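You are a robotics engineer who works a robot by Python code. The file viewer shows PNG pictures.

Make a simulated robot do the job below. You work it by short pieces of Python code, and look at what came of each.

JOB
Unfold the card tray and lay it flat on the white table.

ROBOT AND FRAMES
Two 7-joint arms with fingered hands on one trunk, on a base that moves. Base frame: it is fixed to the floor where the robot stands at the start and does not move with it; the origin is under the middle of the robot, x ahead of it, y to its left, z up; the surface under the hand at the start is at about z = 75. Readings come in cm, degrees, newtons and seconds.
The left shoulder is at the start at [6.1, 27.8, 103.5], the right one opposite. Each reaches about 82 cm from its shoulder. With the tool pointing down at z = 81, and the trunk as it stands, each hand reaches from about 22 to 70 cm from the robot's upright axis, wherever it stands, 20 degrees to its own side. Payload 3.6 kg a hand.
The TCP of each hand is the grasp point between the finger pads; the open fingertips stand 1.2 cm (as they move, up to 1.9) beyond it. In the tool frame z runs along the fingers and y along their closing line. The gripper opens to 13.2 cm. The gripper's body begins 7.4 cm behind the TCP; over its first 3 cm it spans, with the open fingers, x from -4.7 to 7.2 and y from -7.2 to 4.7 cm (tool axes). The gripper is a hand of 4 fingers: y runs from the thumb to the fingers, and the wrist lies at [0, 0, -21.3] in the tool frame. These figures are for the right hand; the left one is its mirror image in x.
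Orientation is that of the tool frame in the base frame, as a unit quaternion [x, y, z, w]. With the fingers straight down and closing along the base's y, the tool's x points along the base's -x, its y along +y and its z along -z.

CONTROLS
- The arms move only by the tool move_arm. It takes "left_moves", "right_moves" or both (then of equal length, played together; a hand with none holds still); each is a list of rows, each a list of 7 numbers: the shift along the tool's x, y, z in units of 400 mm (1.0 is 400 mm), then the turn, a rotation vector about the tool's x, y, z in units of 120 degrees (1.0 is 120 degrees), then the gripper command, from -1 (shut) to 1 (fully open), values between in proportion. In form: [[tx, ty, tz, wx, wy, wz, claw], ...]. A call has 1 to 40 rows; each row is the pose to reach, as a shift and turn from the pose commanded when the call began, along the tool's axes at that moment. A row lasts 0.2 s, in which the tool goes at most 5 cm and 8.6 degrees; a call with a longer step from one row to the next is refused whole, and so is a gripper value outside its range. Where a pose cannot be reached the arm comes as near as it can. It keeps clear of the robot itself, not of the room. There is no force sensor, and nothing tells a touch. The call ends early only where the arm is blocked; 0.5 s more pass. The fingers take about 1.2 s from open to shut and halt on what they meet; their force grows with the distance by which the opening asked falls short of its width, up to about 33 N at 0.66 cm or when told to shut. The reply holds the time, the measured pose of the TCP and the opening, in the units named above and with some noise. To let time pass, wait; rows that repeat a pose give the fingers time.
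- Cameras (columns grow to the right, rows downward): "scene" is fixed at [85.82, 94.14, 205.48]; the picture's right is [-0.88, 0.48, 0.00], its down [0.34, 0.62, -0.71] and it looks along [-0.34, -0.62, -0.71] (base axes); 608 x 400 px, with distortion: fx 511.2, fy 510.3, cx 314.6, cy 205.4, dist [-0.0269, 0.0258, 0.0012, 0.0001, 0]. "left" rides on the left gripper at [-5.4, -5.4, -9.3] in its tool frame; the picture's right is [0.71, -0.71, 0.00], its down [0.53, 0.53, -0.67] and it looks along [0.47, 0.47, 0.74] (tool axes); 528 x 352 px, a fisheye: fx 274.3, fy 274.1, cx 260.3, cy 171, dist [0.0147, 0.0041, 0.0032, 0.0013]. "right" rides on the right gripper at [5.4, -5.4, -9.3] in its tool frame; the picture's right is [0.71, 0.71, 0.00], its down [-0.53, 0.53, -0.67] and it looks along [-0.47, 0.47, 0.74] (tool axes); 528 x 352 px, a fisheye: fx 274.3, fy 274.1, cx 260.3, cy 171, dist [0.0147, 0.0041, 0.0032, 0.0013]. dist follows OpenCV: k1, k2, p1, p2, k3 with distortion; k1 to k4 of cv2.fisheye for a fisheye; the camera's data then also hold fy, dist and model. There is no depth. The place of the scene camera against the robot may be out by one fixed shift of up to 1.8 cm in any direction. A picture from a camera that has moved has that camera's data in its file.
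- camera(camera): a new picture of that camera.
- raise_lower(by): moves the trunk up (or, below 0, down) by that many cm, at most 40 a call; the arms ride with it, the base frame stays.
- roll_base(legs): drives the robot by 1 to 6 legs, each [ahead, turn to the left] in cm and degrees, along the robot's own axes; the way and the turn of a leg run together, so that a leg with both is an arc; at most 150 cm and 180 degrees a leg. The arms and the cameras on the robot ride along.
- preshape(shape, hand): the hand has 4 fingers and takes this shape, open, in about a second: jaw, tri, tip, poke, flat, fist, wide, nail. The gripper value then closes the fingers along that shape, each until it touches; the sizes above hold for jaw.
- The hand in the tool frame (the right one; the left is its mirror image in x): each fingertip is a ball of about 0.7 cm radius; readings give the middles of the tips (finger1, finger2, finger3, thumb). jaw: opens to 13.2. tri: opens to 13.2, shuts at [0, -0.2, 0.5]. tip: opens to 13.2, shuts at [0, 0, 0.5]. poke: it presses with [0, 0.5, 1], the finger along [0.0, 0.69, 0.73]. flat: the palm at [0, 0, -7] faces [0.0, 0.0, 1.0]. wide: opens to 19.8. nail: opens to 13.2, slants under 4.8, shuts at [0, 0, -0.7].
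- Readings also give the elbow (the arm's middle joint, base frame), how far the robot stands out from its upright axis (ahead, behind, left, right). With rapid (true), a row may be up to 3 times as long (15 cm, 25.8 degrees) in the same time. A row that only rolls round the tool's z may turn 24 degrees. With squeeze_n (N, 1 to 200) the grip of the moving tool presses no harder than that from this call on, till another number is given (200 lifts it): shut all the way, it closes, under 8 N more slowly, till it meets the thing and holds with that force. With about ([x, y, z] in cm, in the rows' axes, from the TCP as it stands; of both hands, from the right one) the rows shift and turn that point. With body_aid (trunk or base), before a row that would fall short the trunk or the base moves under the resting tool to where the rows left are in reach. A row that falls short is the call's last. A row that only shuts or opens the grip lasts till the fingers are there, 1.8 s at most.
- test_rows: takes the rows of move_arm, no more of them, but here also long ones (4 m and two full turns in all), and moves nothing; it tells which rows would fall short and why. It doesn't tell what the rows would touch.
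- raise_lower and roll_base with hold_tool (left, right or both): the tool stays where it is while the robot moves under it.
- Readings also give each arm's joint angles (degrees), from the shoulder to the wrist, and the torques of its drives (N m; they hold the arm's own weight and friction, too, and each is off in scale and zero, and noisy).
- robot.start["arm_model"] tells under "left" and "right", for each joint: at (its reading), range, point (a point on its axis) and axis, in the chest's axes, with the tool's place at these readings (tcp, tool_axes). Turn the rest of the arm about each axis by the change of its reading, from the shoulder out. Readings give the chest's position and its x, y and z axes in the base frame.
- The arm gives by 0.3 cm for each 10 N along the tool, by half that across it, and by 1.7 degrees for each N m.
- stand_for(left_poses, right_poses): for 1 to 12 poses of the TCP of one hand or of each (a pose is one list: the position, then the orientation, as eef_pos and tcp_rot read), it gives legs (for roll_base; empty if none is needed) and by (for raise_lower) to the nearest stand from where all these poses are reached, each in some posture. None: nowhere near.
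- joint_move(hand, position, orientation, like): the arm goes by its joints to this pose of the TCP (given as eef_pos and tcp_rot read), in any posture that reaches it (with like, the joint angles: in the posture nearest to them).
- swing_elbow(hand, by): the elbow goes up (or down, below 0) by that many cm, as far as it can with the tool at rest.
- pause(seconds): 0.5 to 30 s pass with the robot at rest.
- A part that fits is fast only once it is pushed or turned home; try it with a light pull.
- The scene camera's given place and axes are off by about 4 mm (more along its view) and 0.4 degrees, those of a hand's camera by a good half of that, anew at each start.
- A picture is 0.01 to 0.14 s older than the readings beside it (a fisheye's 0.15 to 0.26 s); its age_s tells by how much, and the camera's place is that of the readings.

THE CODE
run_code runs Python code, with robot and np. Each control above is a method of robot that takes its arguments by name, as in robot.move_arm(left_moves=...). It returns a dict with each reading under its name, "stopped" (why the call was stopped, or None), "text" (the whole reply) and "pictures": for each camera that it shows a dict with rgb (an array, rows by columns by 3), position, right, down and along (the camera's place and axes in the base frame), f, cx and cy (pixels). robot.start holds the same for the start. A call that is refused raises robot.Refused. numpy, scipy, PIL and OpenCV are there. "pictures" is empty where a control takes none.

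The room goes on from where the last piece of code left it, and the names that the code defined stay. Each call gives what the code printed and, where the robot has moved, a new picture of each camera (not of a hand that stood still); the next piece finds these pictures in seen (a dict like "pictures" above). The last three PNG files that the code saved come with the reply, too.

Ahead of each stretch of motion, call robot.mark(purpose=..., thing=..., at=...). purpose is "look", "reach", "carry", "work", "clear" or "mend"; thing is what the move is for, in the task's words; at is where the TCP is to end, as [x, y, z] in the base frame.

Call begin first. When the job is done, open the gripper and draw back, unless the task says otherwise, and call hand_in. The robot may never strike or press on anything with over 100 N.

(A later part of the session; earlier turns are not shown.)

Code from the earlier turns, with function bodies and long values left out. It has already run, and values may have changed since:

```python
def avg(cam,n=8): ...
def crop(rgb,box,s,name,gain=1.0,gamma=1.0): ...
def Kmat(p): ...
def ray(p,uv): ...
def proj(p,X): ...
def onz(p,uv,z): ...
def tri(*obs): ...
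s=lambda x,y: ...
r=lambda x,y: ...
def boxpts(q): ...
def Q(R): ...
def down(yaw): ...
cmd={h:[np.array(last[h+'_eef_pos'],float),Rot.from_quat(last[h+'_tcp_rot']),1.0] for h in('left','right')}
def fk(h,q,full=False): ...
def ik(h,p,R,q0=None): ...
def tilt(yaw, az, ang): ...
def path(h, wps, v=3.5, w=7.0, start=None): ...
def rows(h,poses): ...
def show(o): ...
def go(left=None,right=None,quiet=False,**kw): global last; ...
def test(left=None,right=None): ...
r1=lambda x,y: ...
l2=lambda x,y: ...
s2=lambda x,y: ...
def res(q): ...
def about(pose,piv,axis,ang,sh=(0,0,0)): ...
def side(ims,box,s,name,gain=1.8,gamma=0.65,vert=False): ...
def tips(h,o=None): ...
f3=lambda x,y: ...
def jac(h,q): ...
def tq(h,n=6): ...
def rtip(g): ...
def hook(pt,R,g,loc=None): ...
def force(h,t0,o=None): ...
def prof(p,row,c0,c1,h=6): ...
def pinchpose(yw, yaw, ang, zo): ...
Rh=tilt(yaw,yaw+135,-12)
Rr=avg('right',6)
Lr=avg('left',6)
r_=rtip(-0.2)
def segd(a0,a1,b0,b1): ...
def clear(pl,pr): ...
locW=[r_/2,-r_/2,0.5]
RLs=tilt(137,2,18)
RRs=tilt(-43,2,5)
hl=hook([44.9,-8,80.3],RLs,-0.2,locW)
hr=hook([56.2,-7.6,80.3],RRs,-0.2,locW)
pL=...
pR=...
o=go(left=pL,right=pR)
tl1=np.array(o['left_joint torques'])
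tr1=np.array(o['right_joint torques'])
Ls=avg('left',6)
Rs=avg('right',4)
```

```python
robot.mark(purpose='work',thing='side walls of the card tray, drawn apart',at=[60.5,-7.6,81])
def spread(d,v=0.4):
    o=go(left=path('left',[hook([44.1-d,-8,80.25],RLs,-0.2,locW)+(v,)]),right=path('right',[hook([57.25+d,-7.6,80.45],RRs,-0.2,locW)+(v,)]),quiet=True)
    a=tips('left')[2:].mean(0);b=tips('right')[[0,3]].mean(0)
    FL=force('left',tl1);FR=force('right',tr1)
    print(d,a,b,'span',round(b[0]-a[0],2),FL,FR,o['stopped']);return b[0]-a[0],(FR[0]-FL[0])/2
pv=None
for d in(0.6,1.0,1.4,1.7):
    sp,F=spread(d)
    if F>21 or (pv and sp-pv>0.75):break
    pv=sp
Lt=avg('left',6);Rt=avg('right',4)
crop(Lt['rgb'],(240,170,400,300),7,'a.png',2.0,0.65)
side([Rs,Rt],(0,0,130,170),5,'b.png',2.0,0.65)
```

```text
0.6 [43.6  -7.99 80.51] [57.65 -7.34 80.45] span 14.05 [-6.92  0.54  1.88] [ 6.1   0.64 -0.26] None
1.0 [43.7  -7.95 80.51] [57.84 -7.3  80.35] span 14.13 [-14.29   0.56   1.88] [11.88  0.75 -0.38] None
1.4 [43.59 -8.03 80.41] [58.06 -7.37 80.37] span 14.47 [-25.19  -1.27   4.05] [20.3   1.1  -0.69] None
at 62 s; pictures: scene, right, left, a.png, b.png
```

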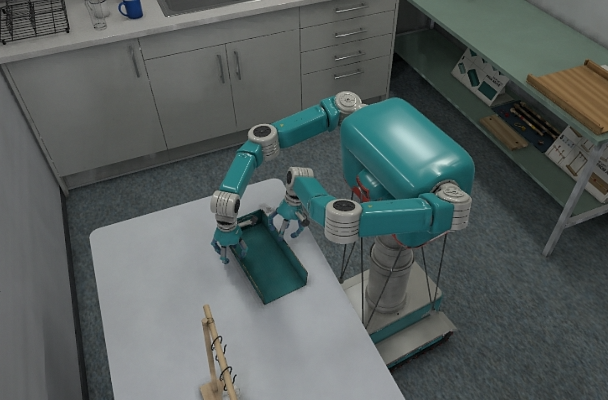

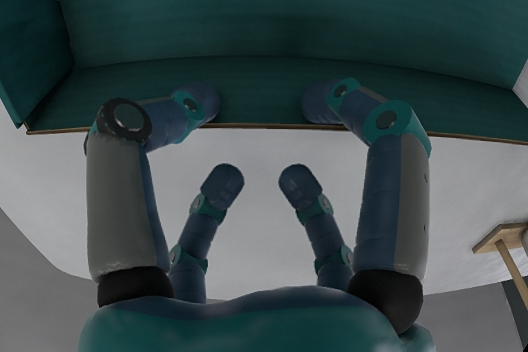

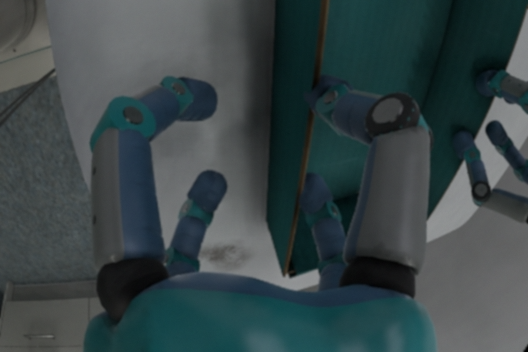

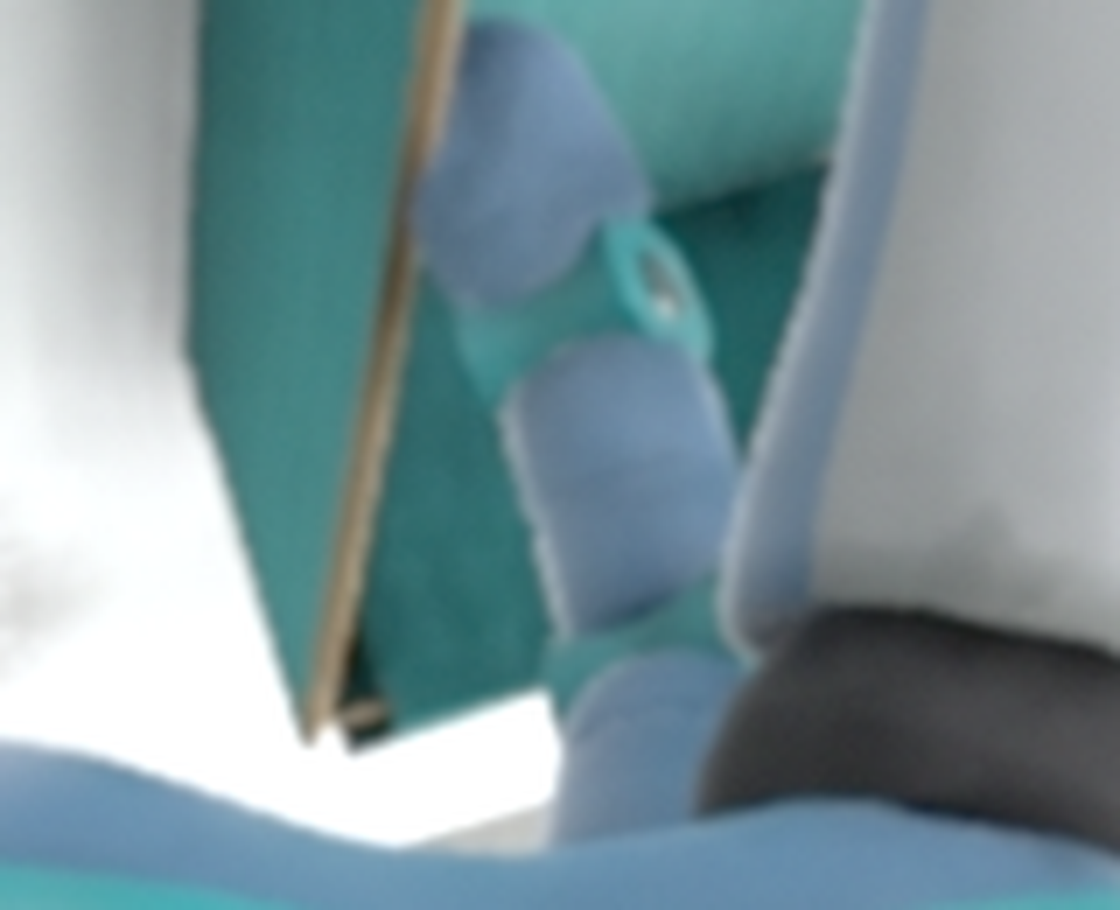

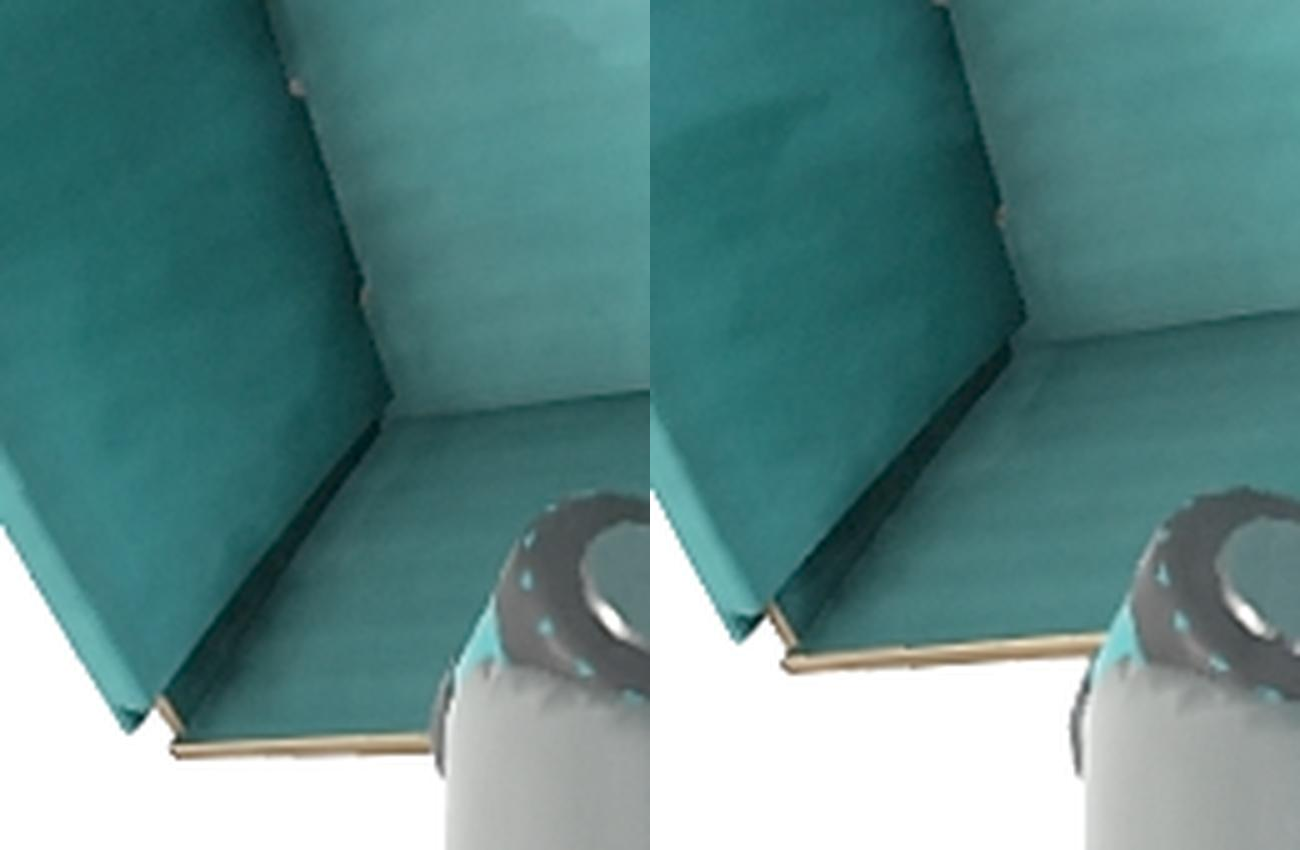

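```python
Rt=avg('right',16)
side([Rs,Rt],(45,0,90,95),12,'a.png',3.0,0.7)
side([Rs,Rt],(5,105,55,160),13,'b.png',2.0,0.7)
```

```text
at 62 s; pictures: a.png, b.png
```

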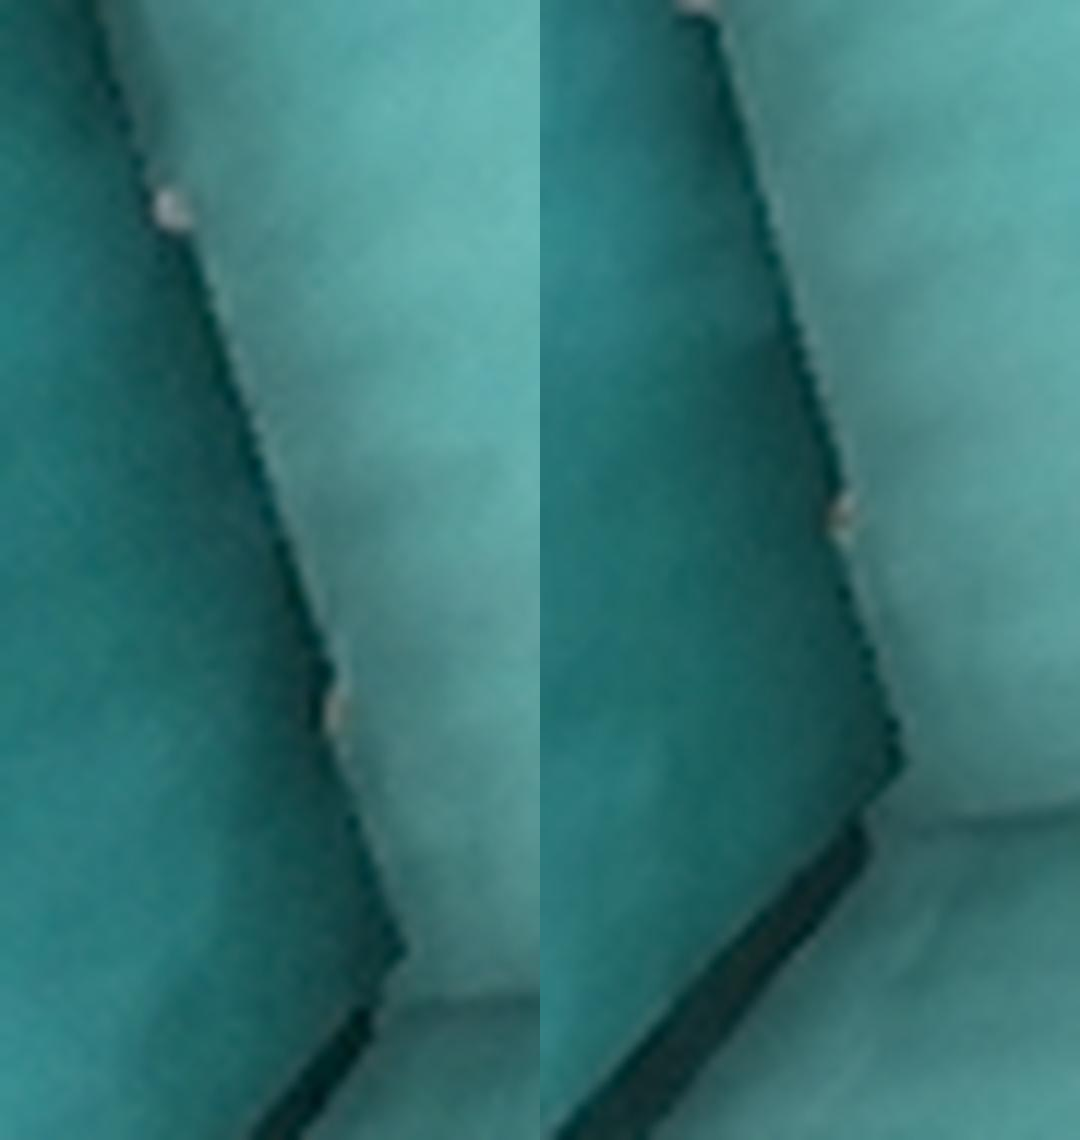

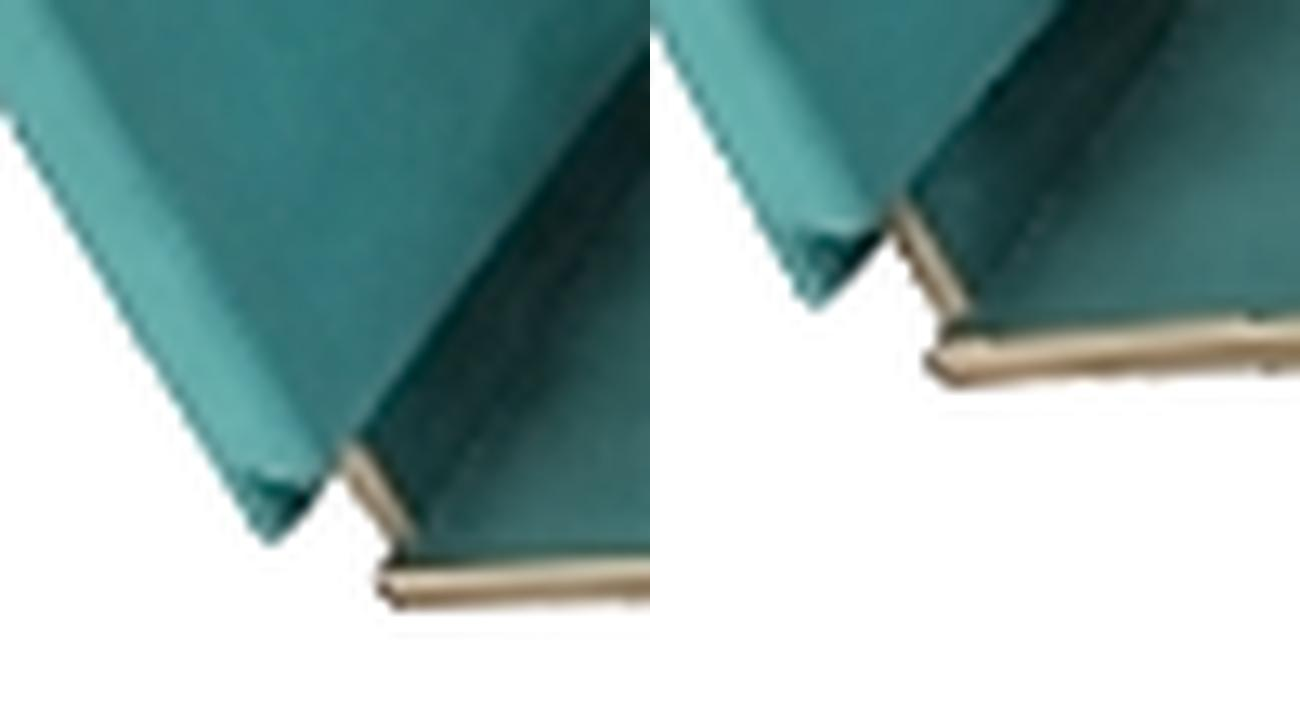

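```python
print(onz(Rt,(45+(695-540)/12,0.3),75.45),onz(Rt,(45+(843-540)/12-.5,515/12-.5),75.45),onz(Rt,(45+(880-540)/12-.5,830/12-.5),75.45),onz(Rt,(500,84),75.45))
robot.mark(purpose='reach',thing='rim of the rolled end (right hand), floor of the card tray (left hand)',at=[50.9,-19.4,83.5])
yaw=-42.8;RL=tilt(137.2,-87.8,30)
pe,Re_=pinchpose(-19.6,yaw,-10,80.7);pe[0]=50.9
pR=path('right',[hook([56.9,-7.6,80.5],RRs,-0.2,locW)+(0.7,),(hr[0]+[0.3,0,3.3],RRs,-0.2,1.7),(pe+[0,0,2.6],Re_,-0.3,2.8)])
pL=path('left',[hook([44.5,-8,80.3],RLs,-0.2,locW)+(0.7,),(hl[0]+[0,0,4.3],RLs,-0.2,1.2),([45,-4,85],tilt(137,-45,20),0.1,1.5),([50.3,-3,83],RL,0.65,2.0),([50.3,-3,79.5],RL,0.65,1.3)])
print(len(pL),len(pR))
for i in range(0,len(pL),2):print(clear(pL[i],pR[min(i,len(pR)-1)])[-1],np.linalg.norm(pL[i][0]-pR[min(i,len(pR)-1)][0]).round(1))
o=go(left=pL,right=pR);print(tips('left'),tips('right'))
tl0=np.array(o['left_joint torques'])
Lu=avg('left',6);Ru=avg('right',6)
crop(Lu['rgb'],(170,150,350,260),6.5,'a.png',2.4,0.6)
crop(Ru['rgb'],(210,0,330,250),4.5,'b.png',2.0,0.65)
```

```text
[ 53.68 -18.87  75.45] [ 56.4  -18.81  75.45] [ 58.19 -19.19  75.45] [57.33  9.96 75.45]
17 11
[np.float64(16.2), np.float64(24.1), np.float64(16.2), np.float64(19.5)] 19.5
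[np.float64(15.5), np.float64(21.9), np.float64(15.5), np.float64(17.2)] 17.2
[np.float64(15.4), np.float64(21.4), np.float64(15.4), np.float64(16.7)] 16.7
[np.float64(16.2), np.float64(19.1), np.float64(15.8), np.float64(14.0)] 14.1
[np.float64(17.7), np.float64(17.7), np.float64(16.9), np.float64(13.5)] 13.6
[np.float64(20.2), np.float64(20.2), np.float64(18.9), np.float64(16.1)] 16.7
[np.float64(21.8), np.float64(21.8), np.float64(20.4), np.float64(16.1)] 16.4
[np.float64(23.9), np.float64(23.9), np.float64(22.5), np.float64(16.6)] 16.6
[np.float64(24.4), np.float64(24.3), np.float64(23.6), np.float64(17.0)] 17.0
t 65.9 stopped None
  left [50.09 -3.04 79.7 ] err [-0.21 -0.04  0.2 ] rot [-0.16 -0.17 -0.19] gap 10.88 q [ 86.  33. -75.  85. -83.  57. 113.]
  right [ 51.01 -19.2   83.3 ] err [ 0.11  0.31 -0.29] rot [ 0.11 -0.31 -0.05] gap 4.56 q [ 89.  47. -72.  92.  87. -98.  16.]
[[45.69  0.3  77.04]
 [45.93 -7.15 81.26]
 [54.55 -6.88 81.4 ]
 [54.21  0.51 77.06]] [[ 48.91 -17.29  82.48]
 [ 53.04 -17.07  82.47]
 [ 53.24 -21.36  83.15]
 [ 48.96 -21.44  83.19]]
at 66 s; pictures: scene, right, left, a.png, b.png
```

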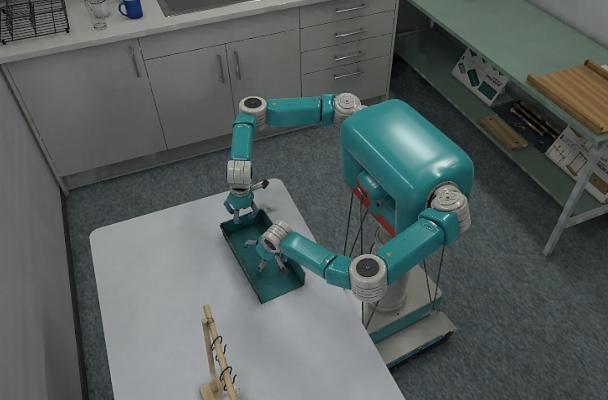

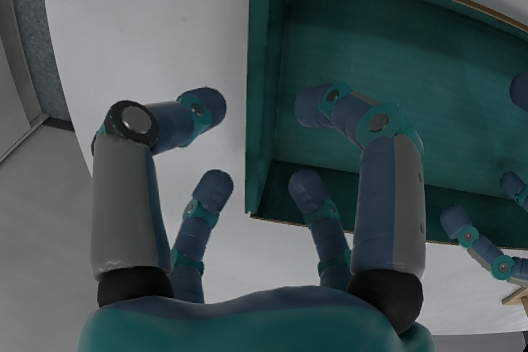

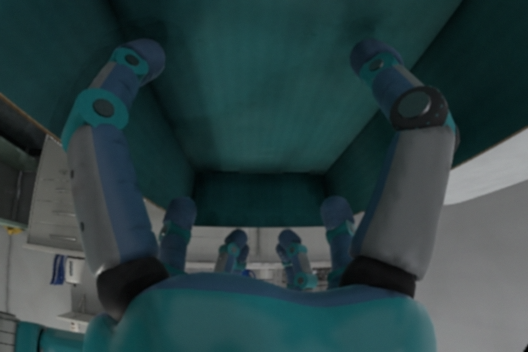

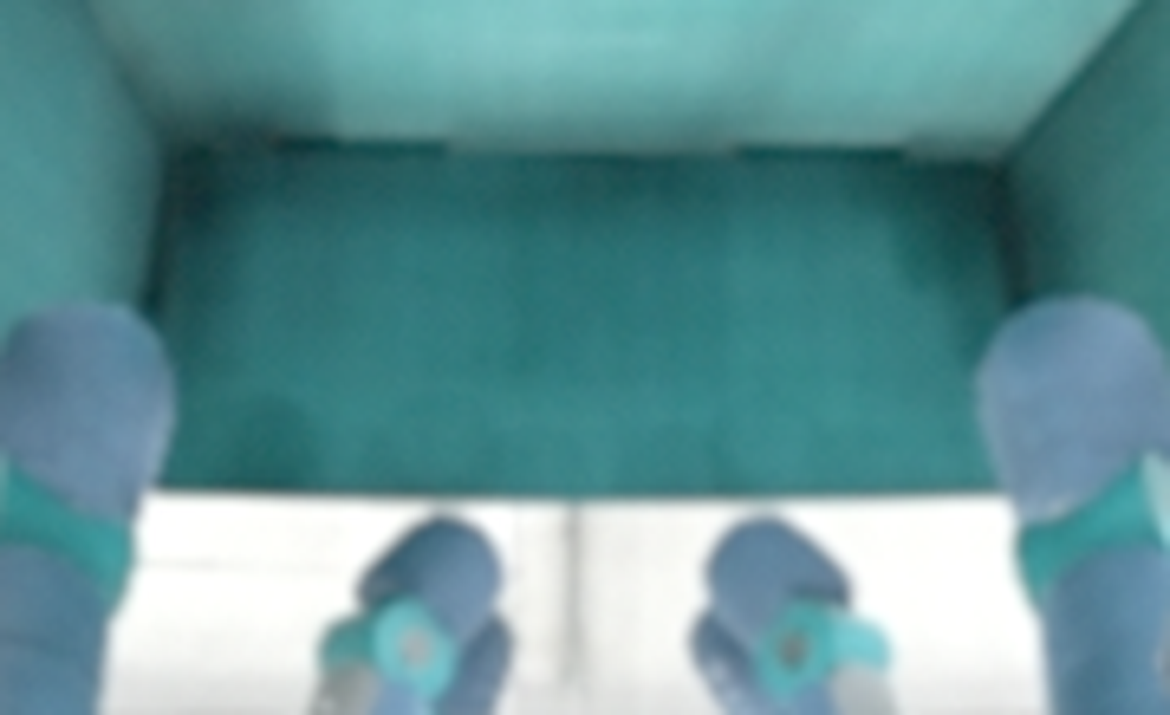

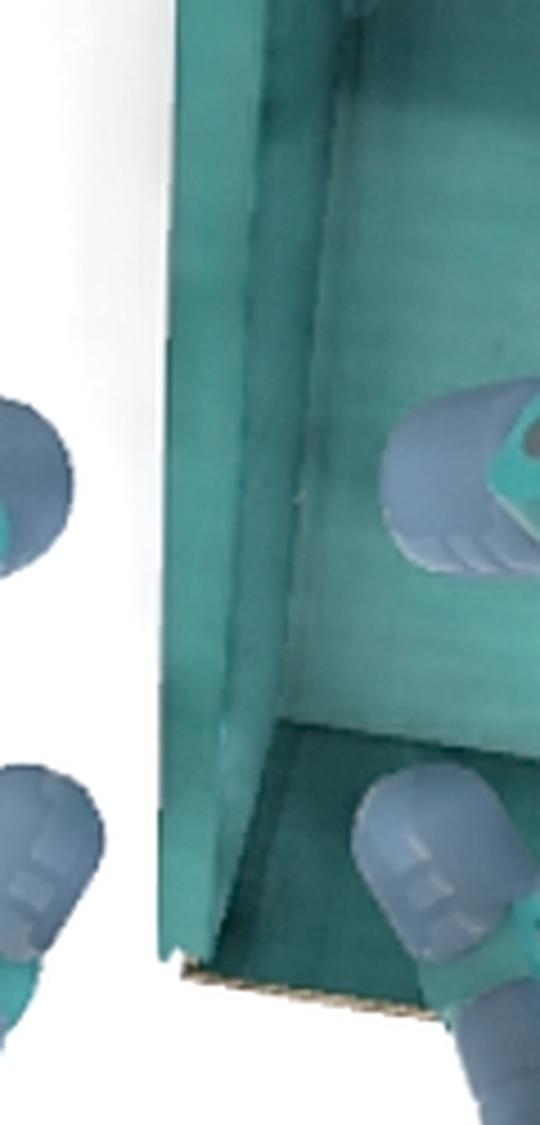

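```python
fu=lambda x,y:(210+x/4.5-.5,y/4.5-.5)
for uv in [(176,30),(266,30),(167,480),(238,480),(160,900),(215,900)]:print(onz(Ru,fu(*uv),81.2))
for uv in [(340,30),(300,497)]:print(onz(Ru,fu(*uv),75.45))
fl=lambda x,y:(170+x/6.5-.5,150+y/6.5-.5)
def ony(p,uv,y):
    o,d=ray(p,uv);return o+d*(y-o[1])/d[1]
for uv in [(580,498),(580,153),(820,147),(820,160)]:print(ony(Lu,fl(*uv),-19.1))
```

```text
[ 44.95 -20.43  81.2 ]
[ 44.9  -19.62  81.2 ]
[ 49.74 -20.44  81.2 ]
[ 49.64 -19.67  81.2 ]
[ 56.51 -20.5   81.2 ]
[ 56.32 -19.71  81.2 ]
[ 45.66 -19.44  75.45]
[ 53.03 -19.5   75.45]
[ 50.47 -19.1   80.79]
[ 50.47 -19.1   75.25]
[ 54.37 -19.1   75.11]
[ 54.36 -19.1   75.33]
at 66 s; pictures: none, as the robot has not moved
```

```python
yaw=-45.3;ex=np.array([np.cos(np.radians(-.3)),np.sin(np.radians(-.3)),0])
pe,Re_=pinchpose(-20.3,yaw,-10,80.6);pe[0]=50.7
robot.mark(purpose='work',thing='inner flap of the card tray, out of its slots',at=list(pe))
o=go(left=path('left',[([50.3,-3,78.6],None,None,0.9),([50.3,-2.9,77.4],None,None,0.4)]),right=path('right',[(pe,Re_,-0.3,0.9)]),quiet=True)
print(force('left',tl0))
o=go(right=path('right',[(None,None,-1)]));print(tips('right'))
Lv=avg('left',5)
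pinch0=tuple(cmd['right']);piv=np.array([50.7,-20.7,80.6])
o=go(right=[about(pinch0,piv,ex,a,(0,-0.3*a/32,0)) for a in np.linspace(4,32,8)]);print(tips('right'),o['right_fingertips'])
Lw=avg('left',5);Rw=avg('right',3)
side([Lv,Lw],(180,165,340,250),7,'a.png',2.4,0.6,True)
```

```text
[  3.07  -3.75 -22.51]
t 69.6 stopped None
  left [50.29 -3.25 78.71] err [-0.01 -0.35  1.31] rot [ 0.62 -0.05 -0.01] gap 11.06 q [ 86.  32. -76.  84. -84.  57. 113.]
  right [ 50.59 -19.96  80.97] err [-0.11  0.25  0.08] rot [ 0.09 -0.27 -0.03] gap 1.34 q [ 86.  47. -73.  92.  85. -96.  18.]
[[ 49.53 -18.95  80.33]
 [ 51.58 -19.09  80.27]
 [ 51.46 -20.92  80.57]
 [ 49.82 -20.83  80.61]]
t 71.7 stopped None
  left [50.17 -3.23 78.72] err [-0.13 -0.33  1.32] rot [ 0.56  0.09 -0.05] gap 10.92 q [ 86.  32. -76.  84. -84.  57. 113.]
  right [ 50.71 -20.46  80.87] err [ 0.01  0.28 -0.23] rot [-1.57 -0.22 -0.42] gap 1.3 q [ 71.  59. -59.  96.  98. -77.   4.]
[[ 49.64 -19.21  80.61]
 [ 51.8  -19.23  80.71]
 [ 51.52 -21.11  80.21]
 [ 50.05 -20.93  80.38]] [[1.52, -0.01, 0.67], [0.02, 1.54, 0.59], [-1.17, -0.01, 0.4], [0.03, -0.9, 0.29]]
at 72 s; pictures: scene, right, left, a.png
```

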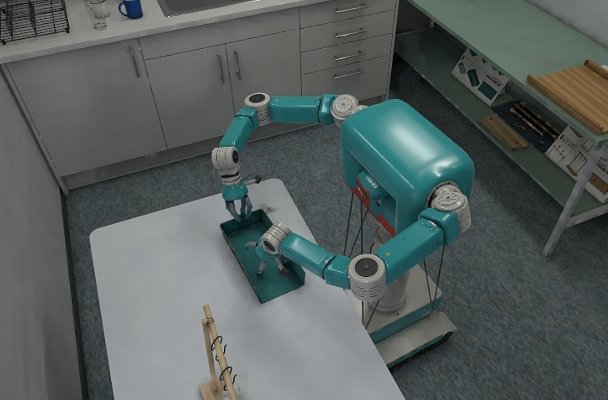

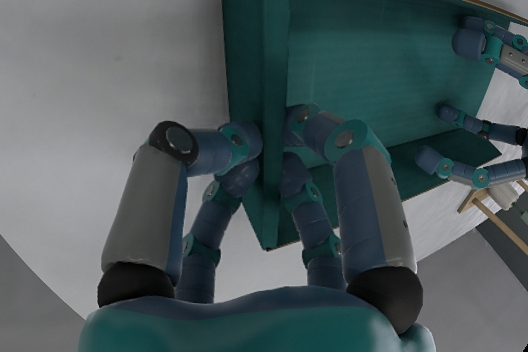

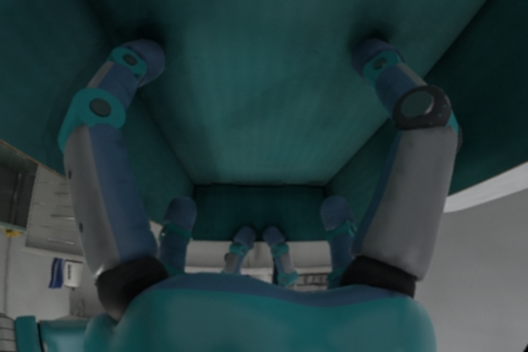

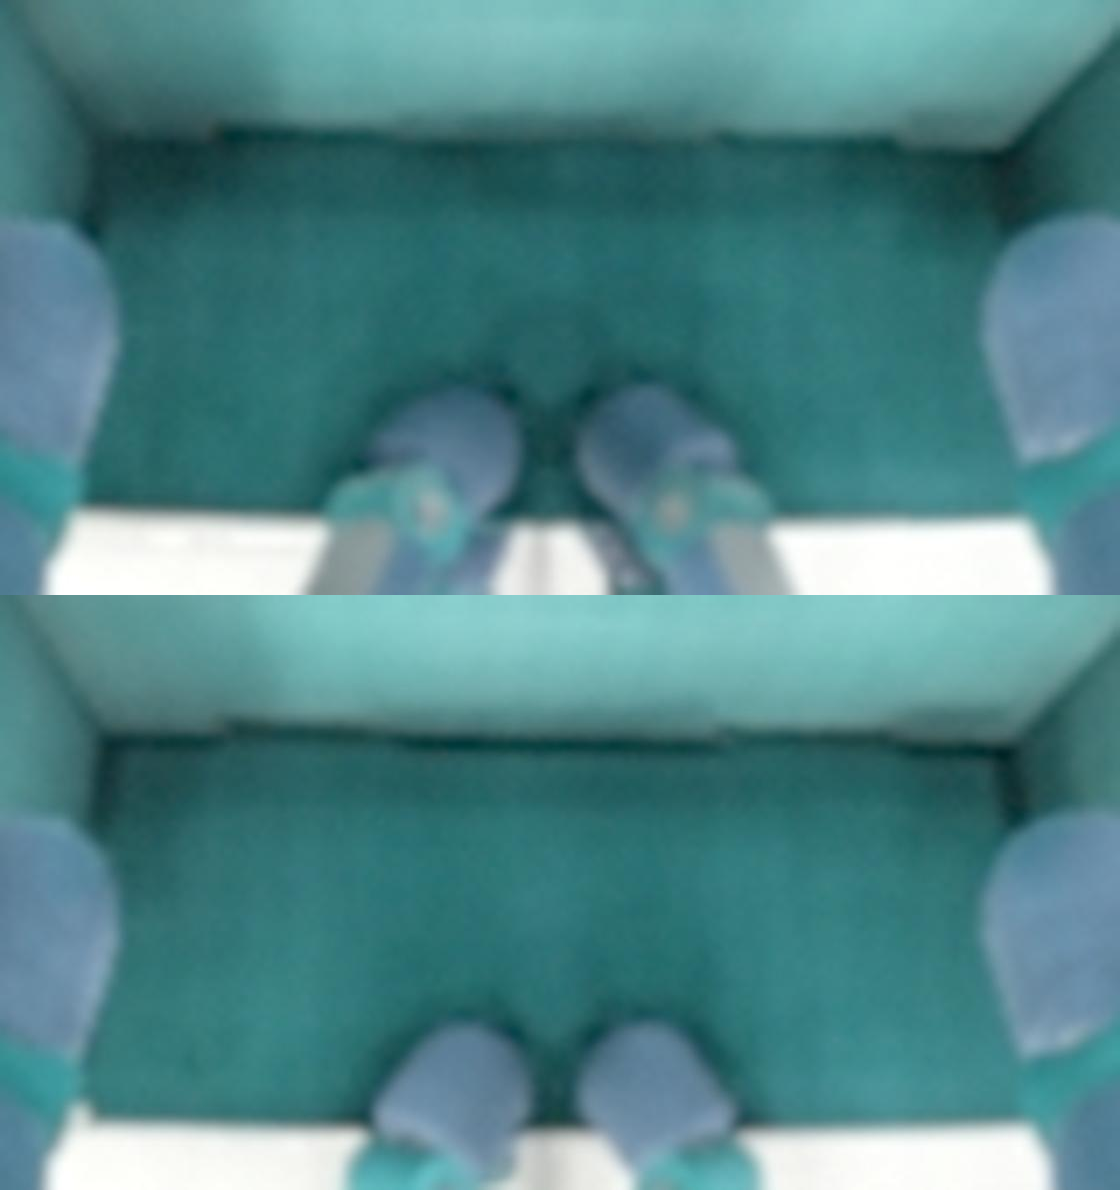

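```python
pinch1=tuple(cmd['right']);piv=np.array([50.7,-20.9,80.4])
o=go(right=[about(pinch1,piv,ex,a,(0,-0.3*a/14,0.1*a/14)) for a in np.linspace(2.8,14,5)]);print(tips('right'),o['right_fingertips'])
Lx=avg('left',6);Rx=avg('right',3)
side([Lw,Lx],(180,165,340,250),7,'a.png',2.4,0.6,True)
```

```text
t 73.2 stopped None
  left [50.08 -3.36 78.75] err [-0.22 -0.46  1.35] rot [0.3  0.1  0.05] gap 11.03 q [ 85.  31. -76.  84. -84.  56. 113.]
  right [ 50.71 -20.85  80.81] err [ 0.01  0.37 -0.41] rot [-2.59  0.06 -0.27] gap 1.3 q [ 63.  62. -54.  94. 107. -70.  -6.]
[[ 49.6  -19.47  80.88]
 [ 51.86 -19.51  80.91]
 [ 51.46 -21.33  80.1 ]
 [ 50.13 -21.18  80.31]] [[1.63, 0.04, 0.7], [0.03, 1.64, 0.66], [-1.09, -0.02, 0.33], [0.01, -0.8, 0.23]]
at 73 s; pictures: scene, right, a.png
```

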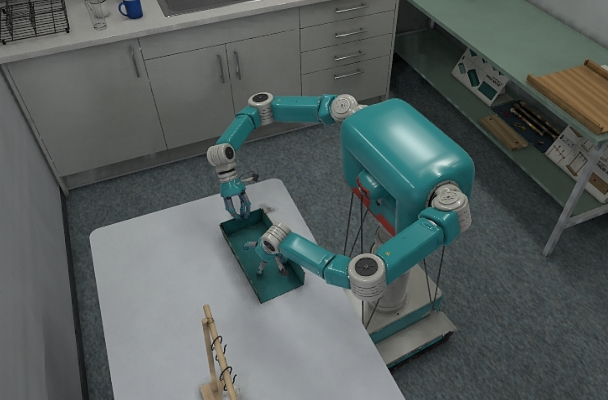

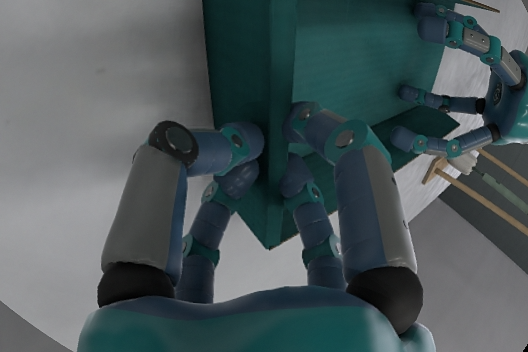

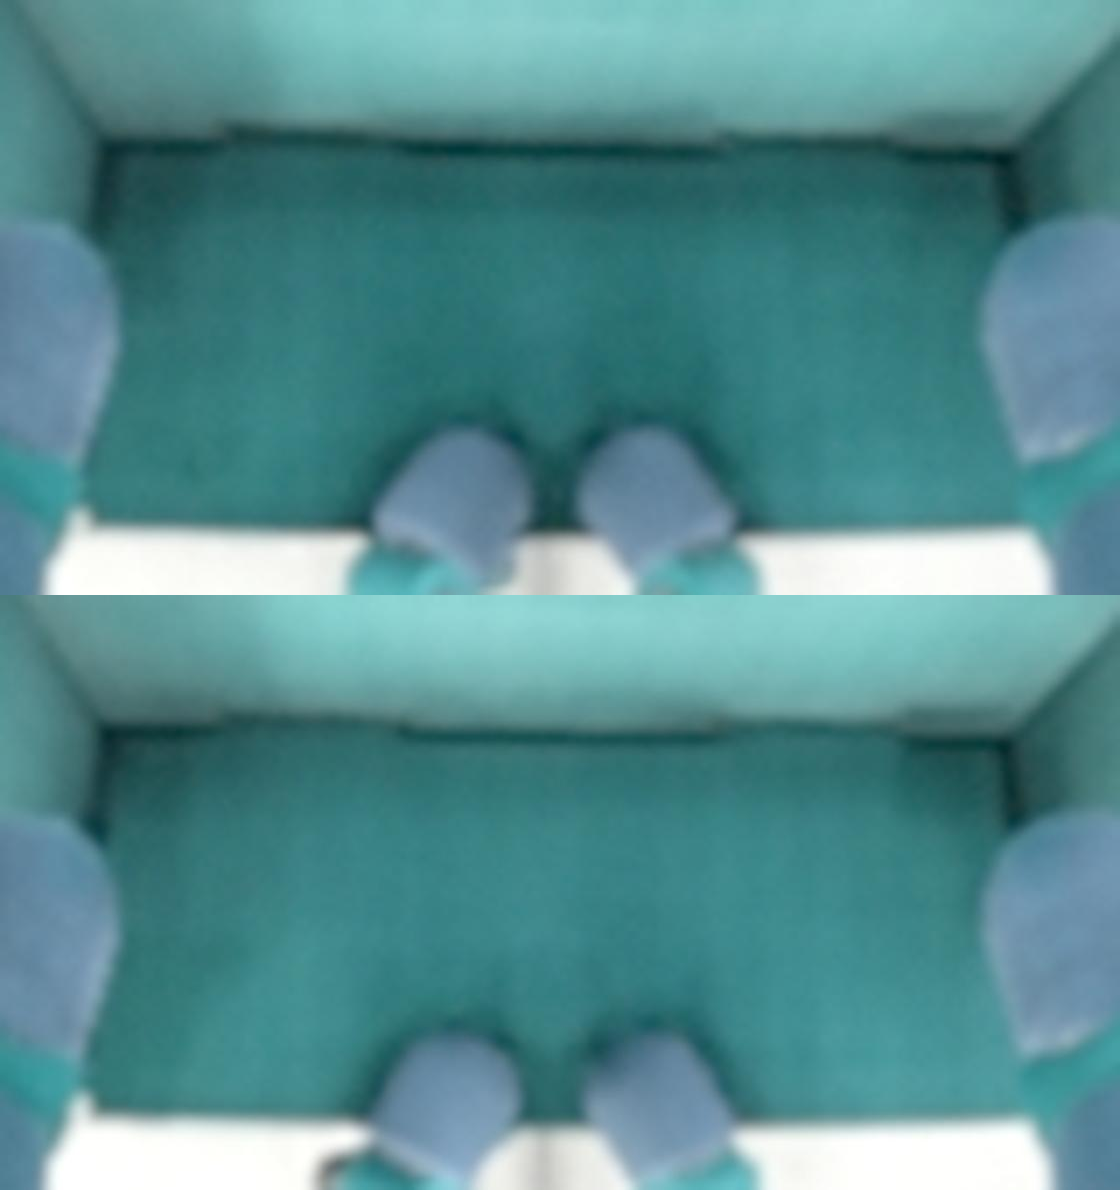

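```python
p0=cmd['right'][0].copy()
o=go(right=path('right',[(p0+[0,-0.8,0.1],None,None,0.2)]),left=path('left',[(cmd['left'][0]+[0,0.4,-0.3],None,None,0.13)]));print(tips('right'),o['right_fingertips'],force('left',tl0))
Ly=avg('left',6);Ry=avg('right',3)
side([Lx,Ly],(180,165,340,250),7,'a.png',2.4,0.6,True)
```

```text
t 74.7 stopped None
  left [50.25 -3.08 78.72] err [-0.05 -0.58  1.62] rot [-0.09 -0.24  0.1 ] gap 10.85 q [ 85.  32. -76.  84. -84.  56. 113.]
  right [ 50.6  -21.52  80.77] err [-0.1   0.5  -0.55] rot [-2.44  0.2  -0.49] gap 1.28 q [ 63.  63. -53.  94. 107. -70.  -7.]
[[ 49.5  -20.13  80.84]
 [ 51.76 -20.19  80.87]
 [ 51.35 -22.    80.06]
 [ 50.09 -21.79  80.13]] [[1.63, 0.04, 0.7], [0.03, 1.64, 0.66], [-1.09, -0.02, 0.33], [-0.05, -0.77, 0.38]] [  2.1    5.39 -25.51]
at 76 s; pictures: scene, right, a.png
```

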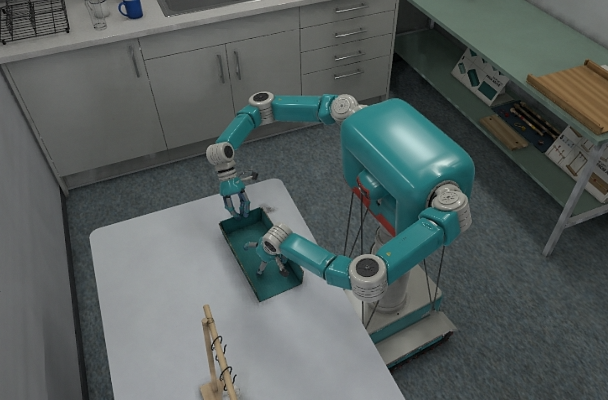

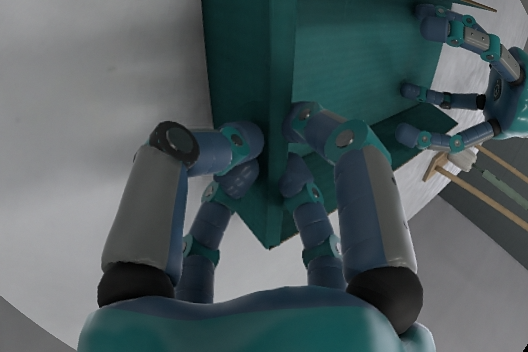

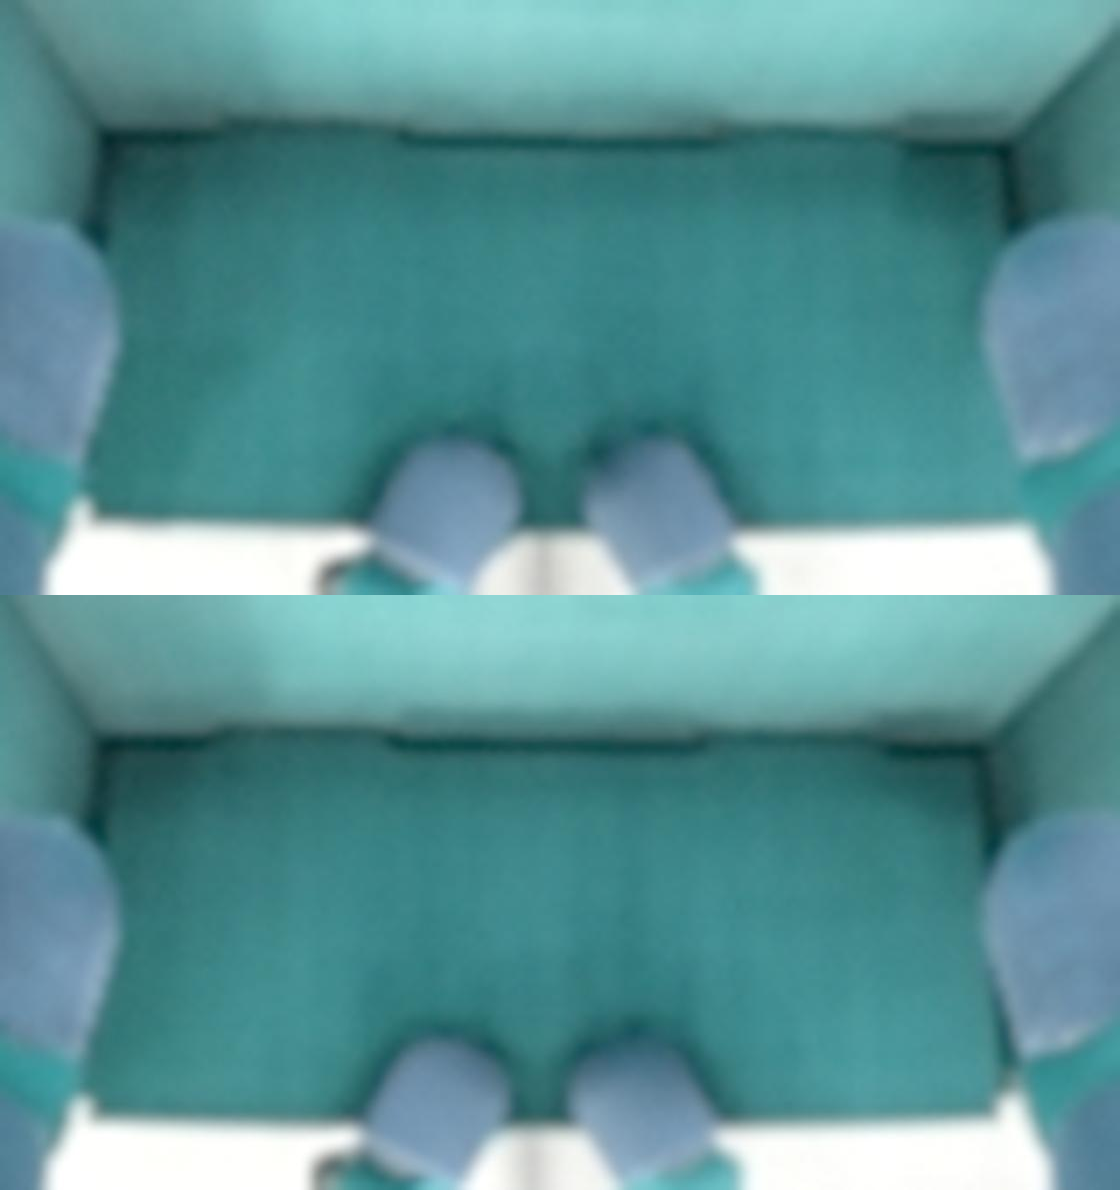

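```python
p0=cmd['right'][0].copy()
o=go(right=path('right',[(p0+[0,0.1,0.05],None,None,0.04)]),squeeze_n=14);print(tips('right'),o['right_fingertips'])
Lz=avg('left',8);Rz=avg('right',3)
side([Ly,Lz],(180,165,340,250),7,'a.png',2.4,0.6,True)
```

```text
t 76.7 stopped None
  left [50.18 -3.   78.77] err [-0.12 -0.5   1.67] rot [-0.05 -0.08  0.32] gap 10.9 q [ 85.  32. -76.  84. -84.  56. 113.]
  right [ 50.64 -21.54  80.98] err [-0.06  0.38 -0.39] rot [-1.46  0.23 -0.24] gap 1.21 q [ 62.  63. -53.  94. 108. -70.  -8.]
[[ 49.43 -20.1   81.09]
 [ 51.83 -20.05  80.96]
 [ 51.46 -21.97  80.26]
 [ 50.13 -21.8   80.34]] [[1.74, 0.01, 0.73], [0.04, 1.7, 0.86], [-1.12, 0.05, 0.35], [-0.05, -0.77, 0.38]]
at 77 s; pictures: scene, a.png
```

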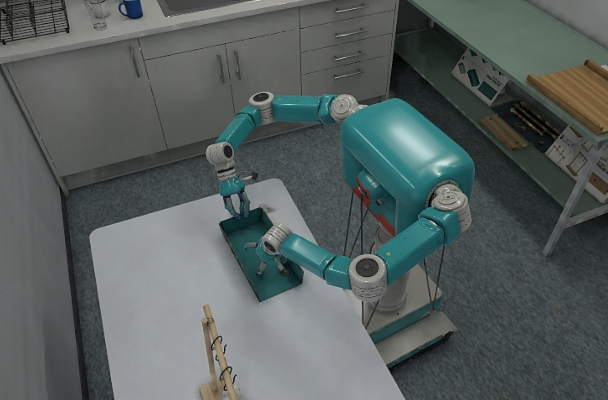

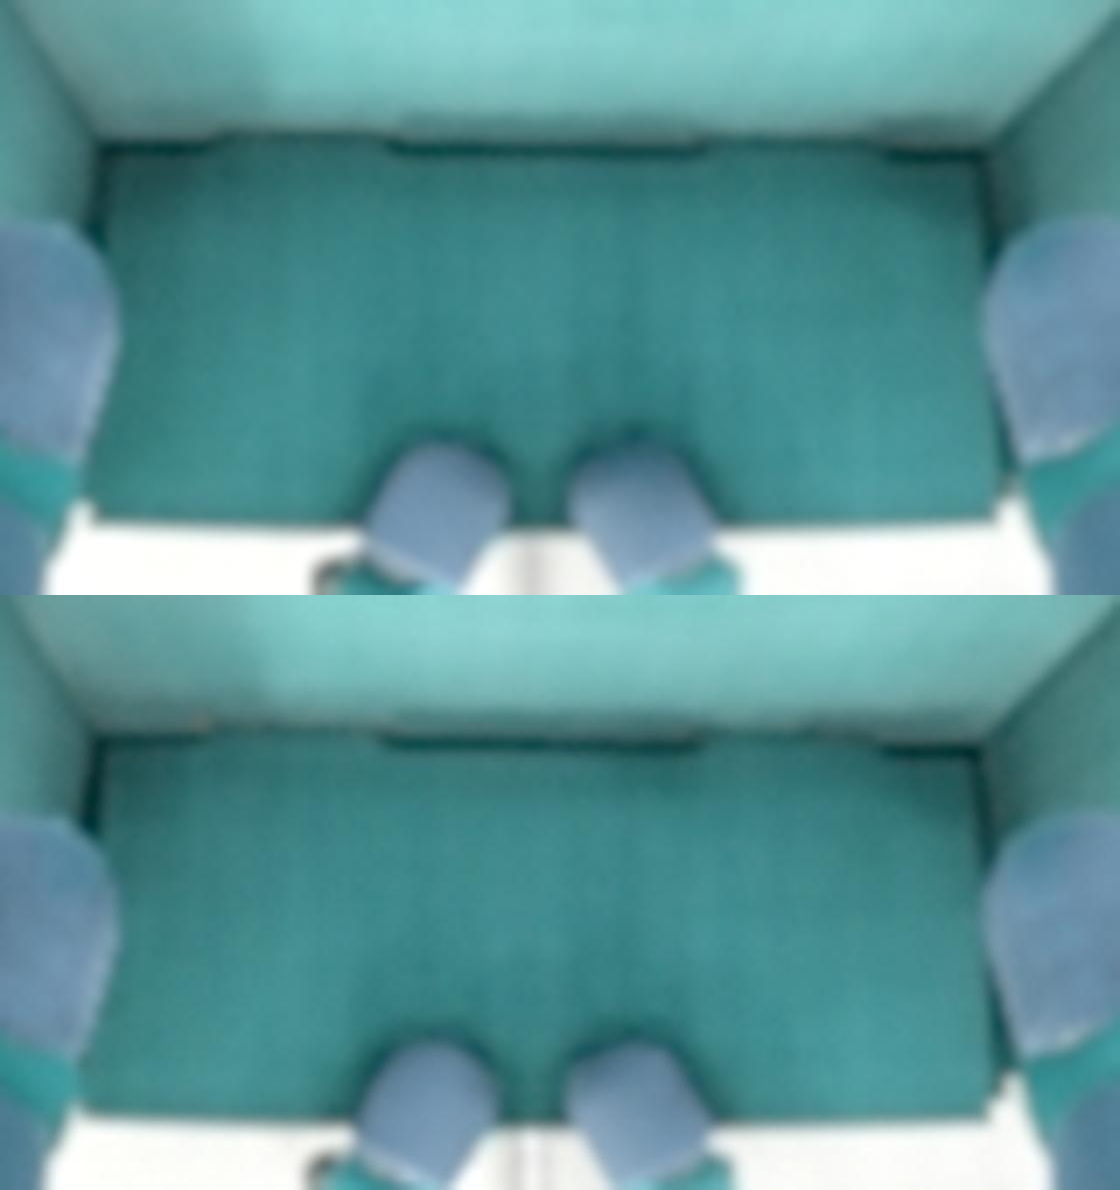

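```python
p0=cmd['right'][0].copy()
o=go(right=path('right',[(p0+[0,-0.2,0.0],None,None,0.07)]),squeeze_n=5);print(tips('right'),o['right_fingertips'])
LA=avg('left',10);RA=avg('right',3)
side([Lz,LA],(180,165,340,250),7,'a.png',2.4,0.6,True)
side([Rz,RA],(215,0,335,270),4,'b.png',2.0,0.65)
```

```text
t 77.8 stopped None
  left [50.15 -3.   78.82] err [-0.15 -0.5   1.72] rot [0.04 0.1  0.16] gap 11.13 q [ 85.  32. -76.  84. -84.  56. 112.]
  right [ 50.57 -21.82  81.74] err [-0.13  0.3   0.37] rot [-0.18 -0.47 -0.11] gap 1.31 q [ 62.  64. -52.  94. 109. -70.  -9.]
[[ 49.52 -20.72  81.96]
 [ 51.55 -20.69  81.87]
 [ 51.61 -22.3   80.64]
 [ 49.82 -22.21  80.86]] [[1.47, -0.03, 0.45], [0.01, 1.39, 0.57], [-1.46, 0.0, 0.62], [-0.06, -1.12, 0.48]]
at 78 s; pictures: scene, right, a.png, b.png
```

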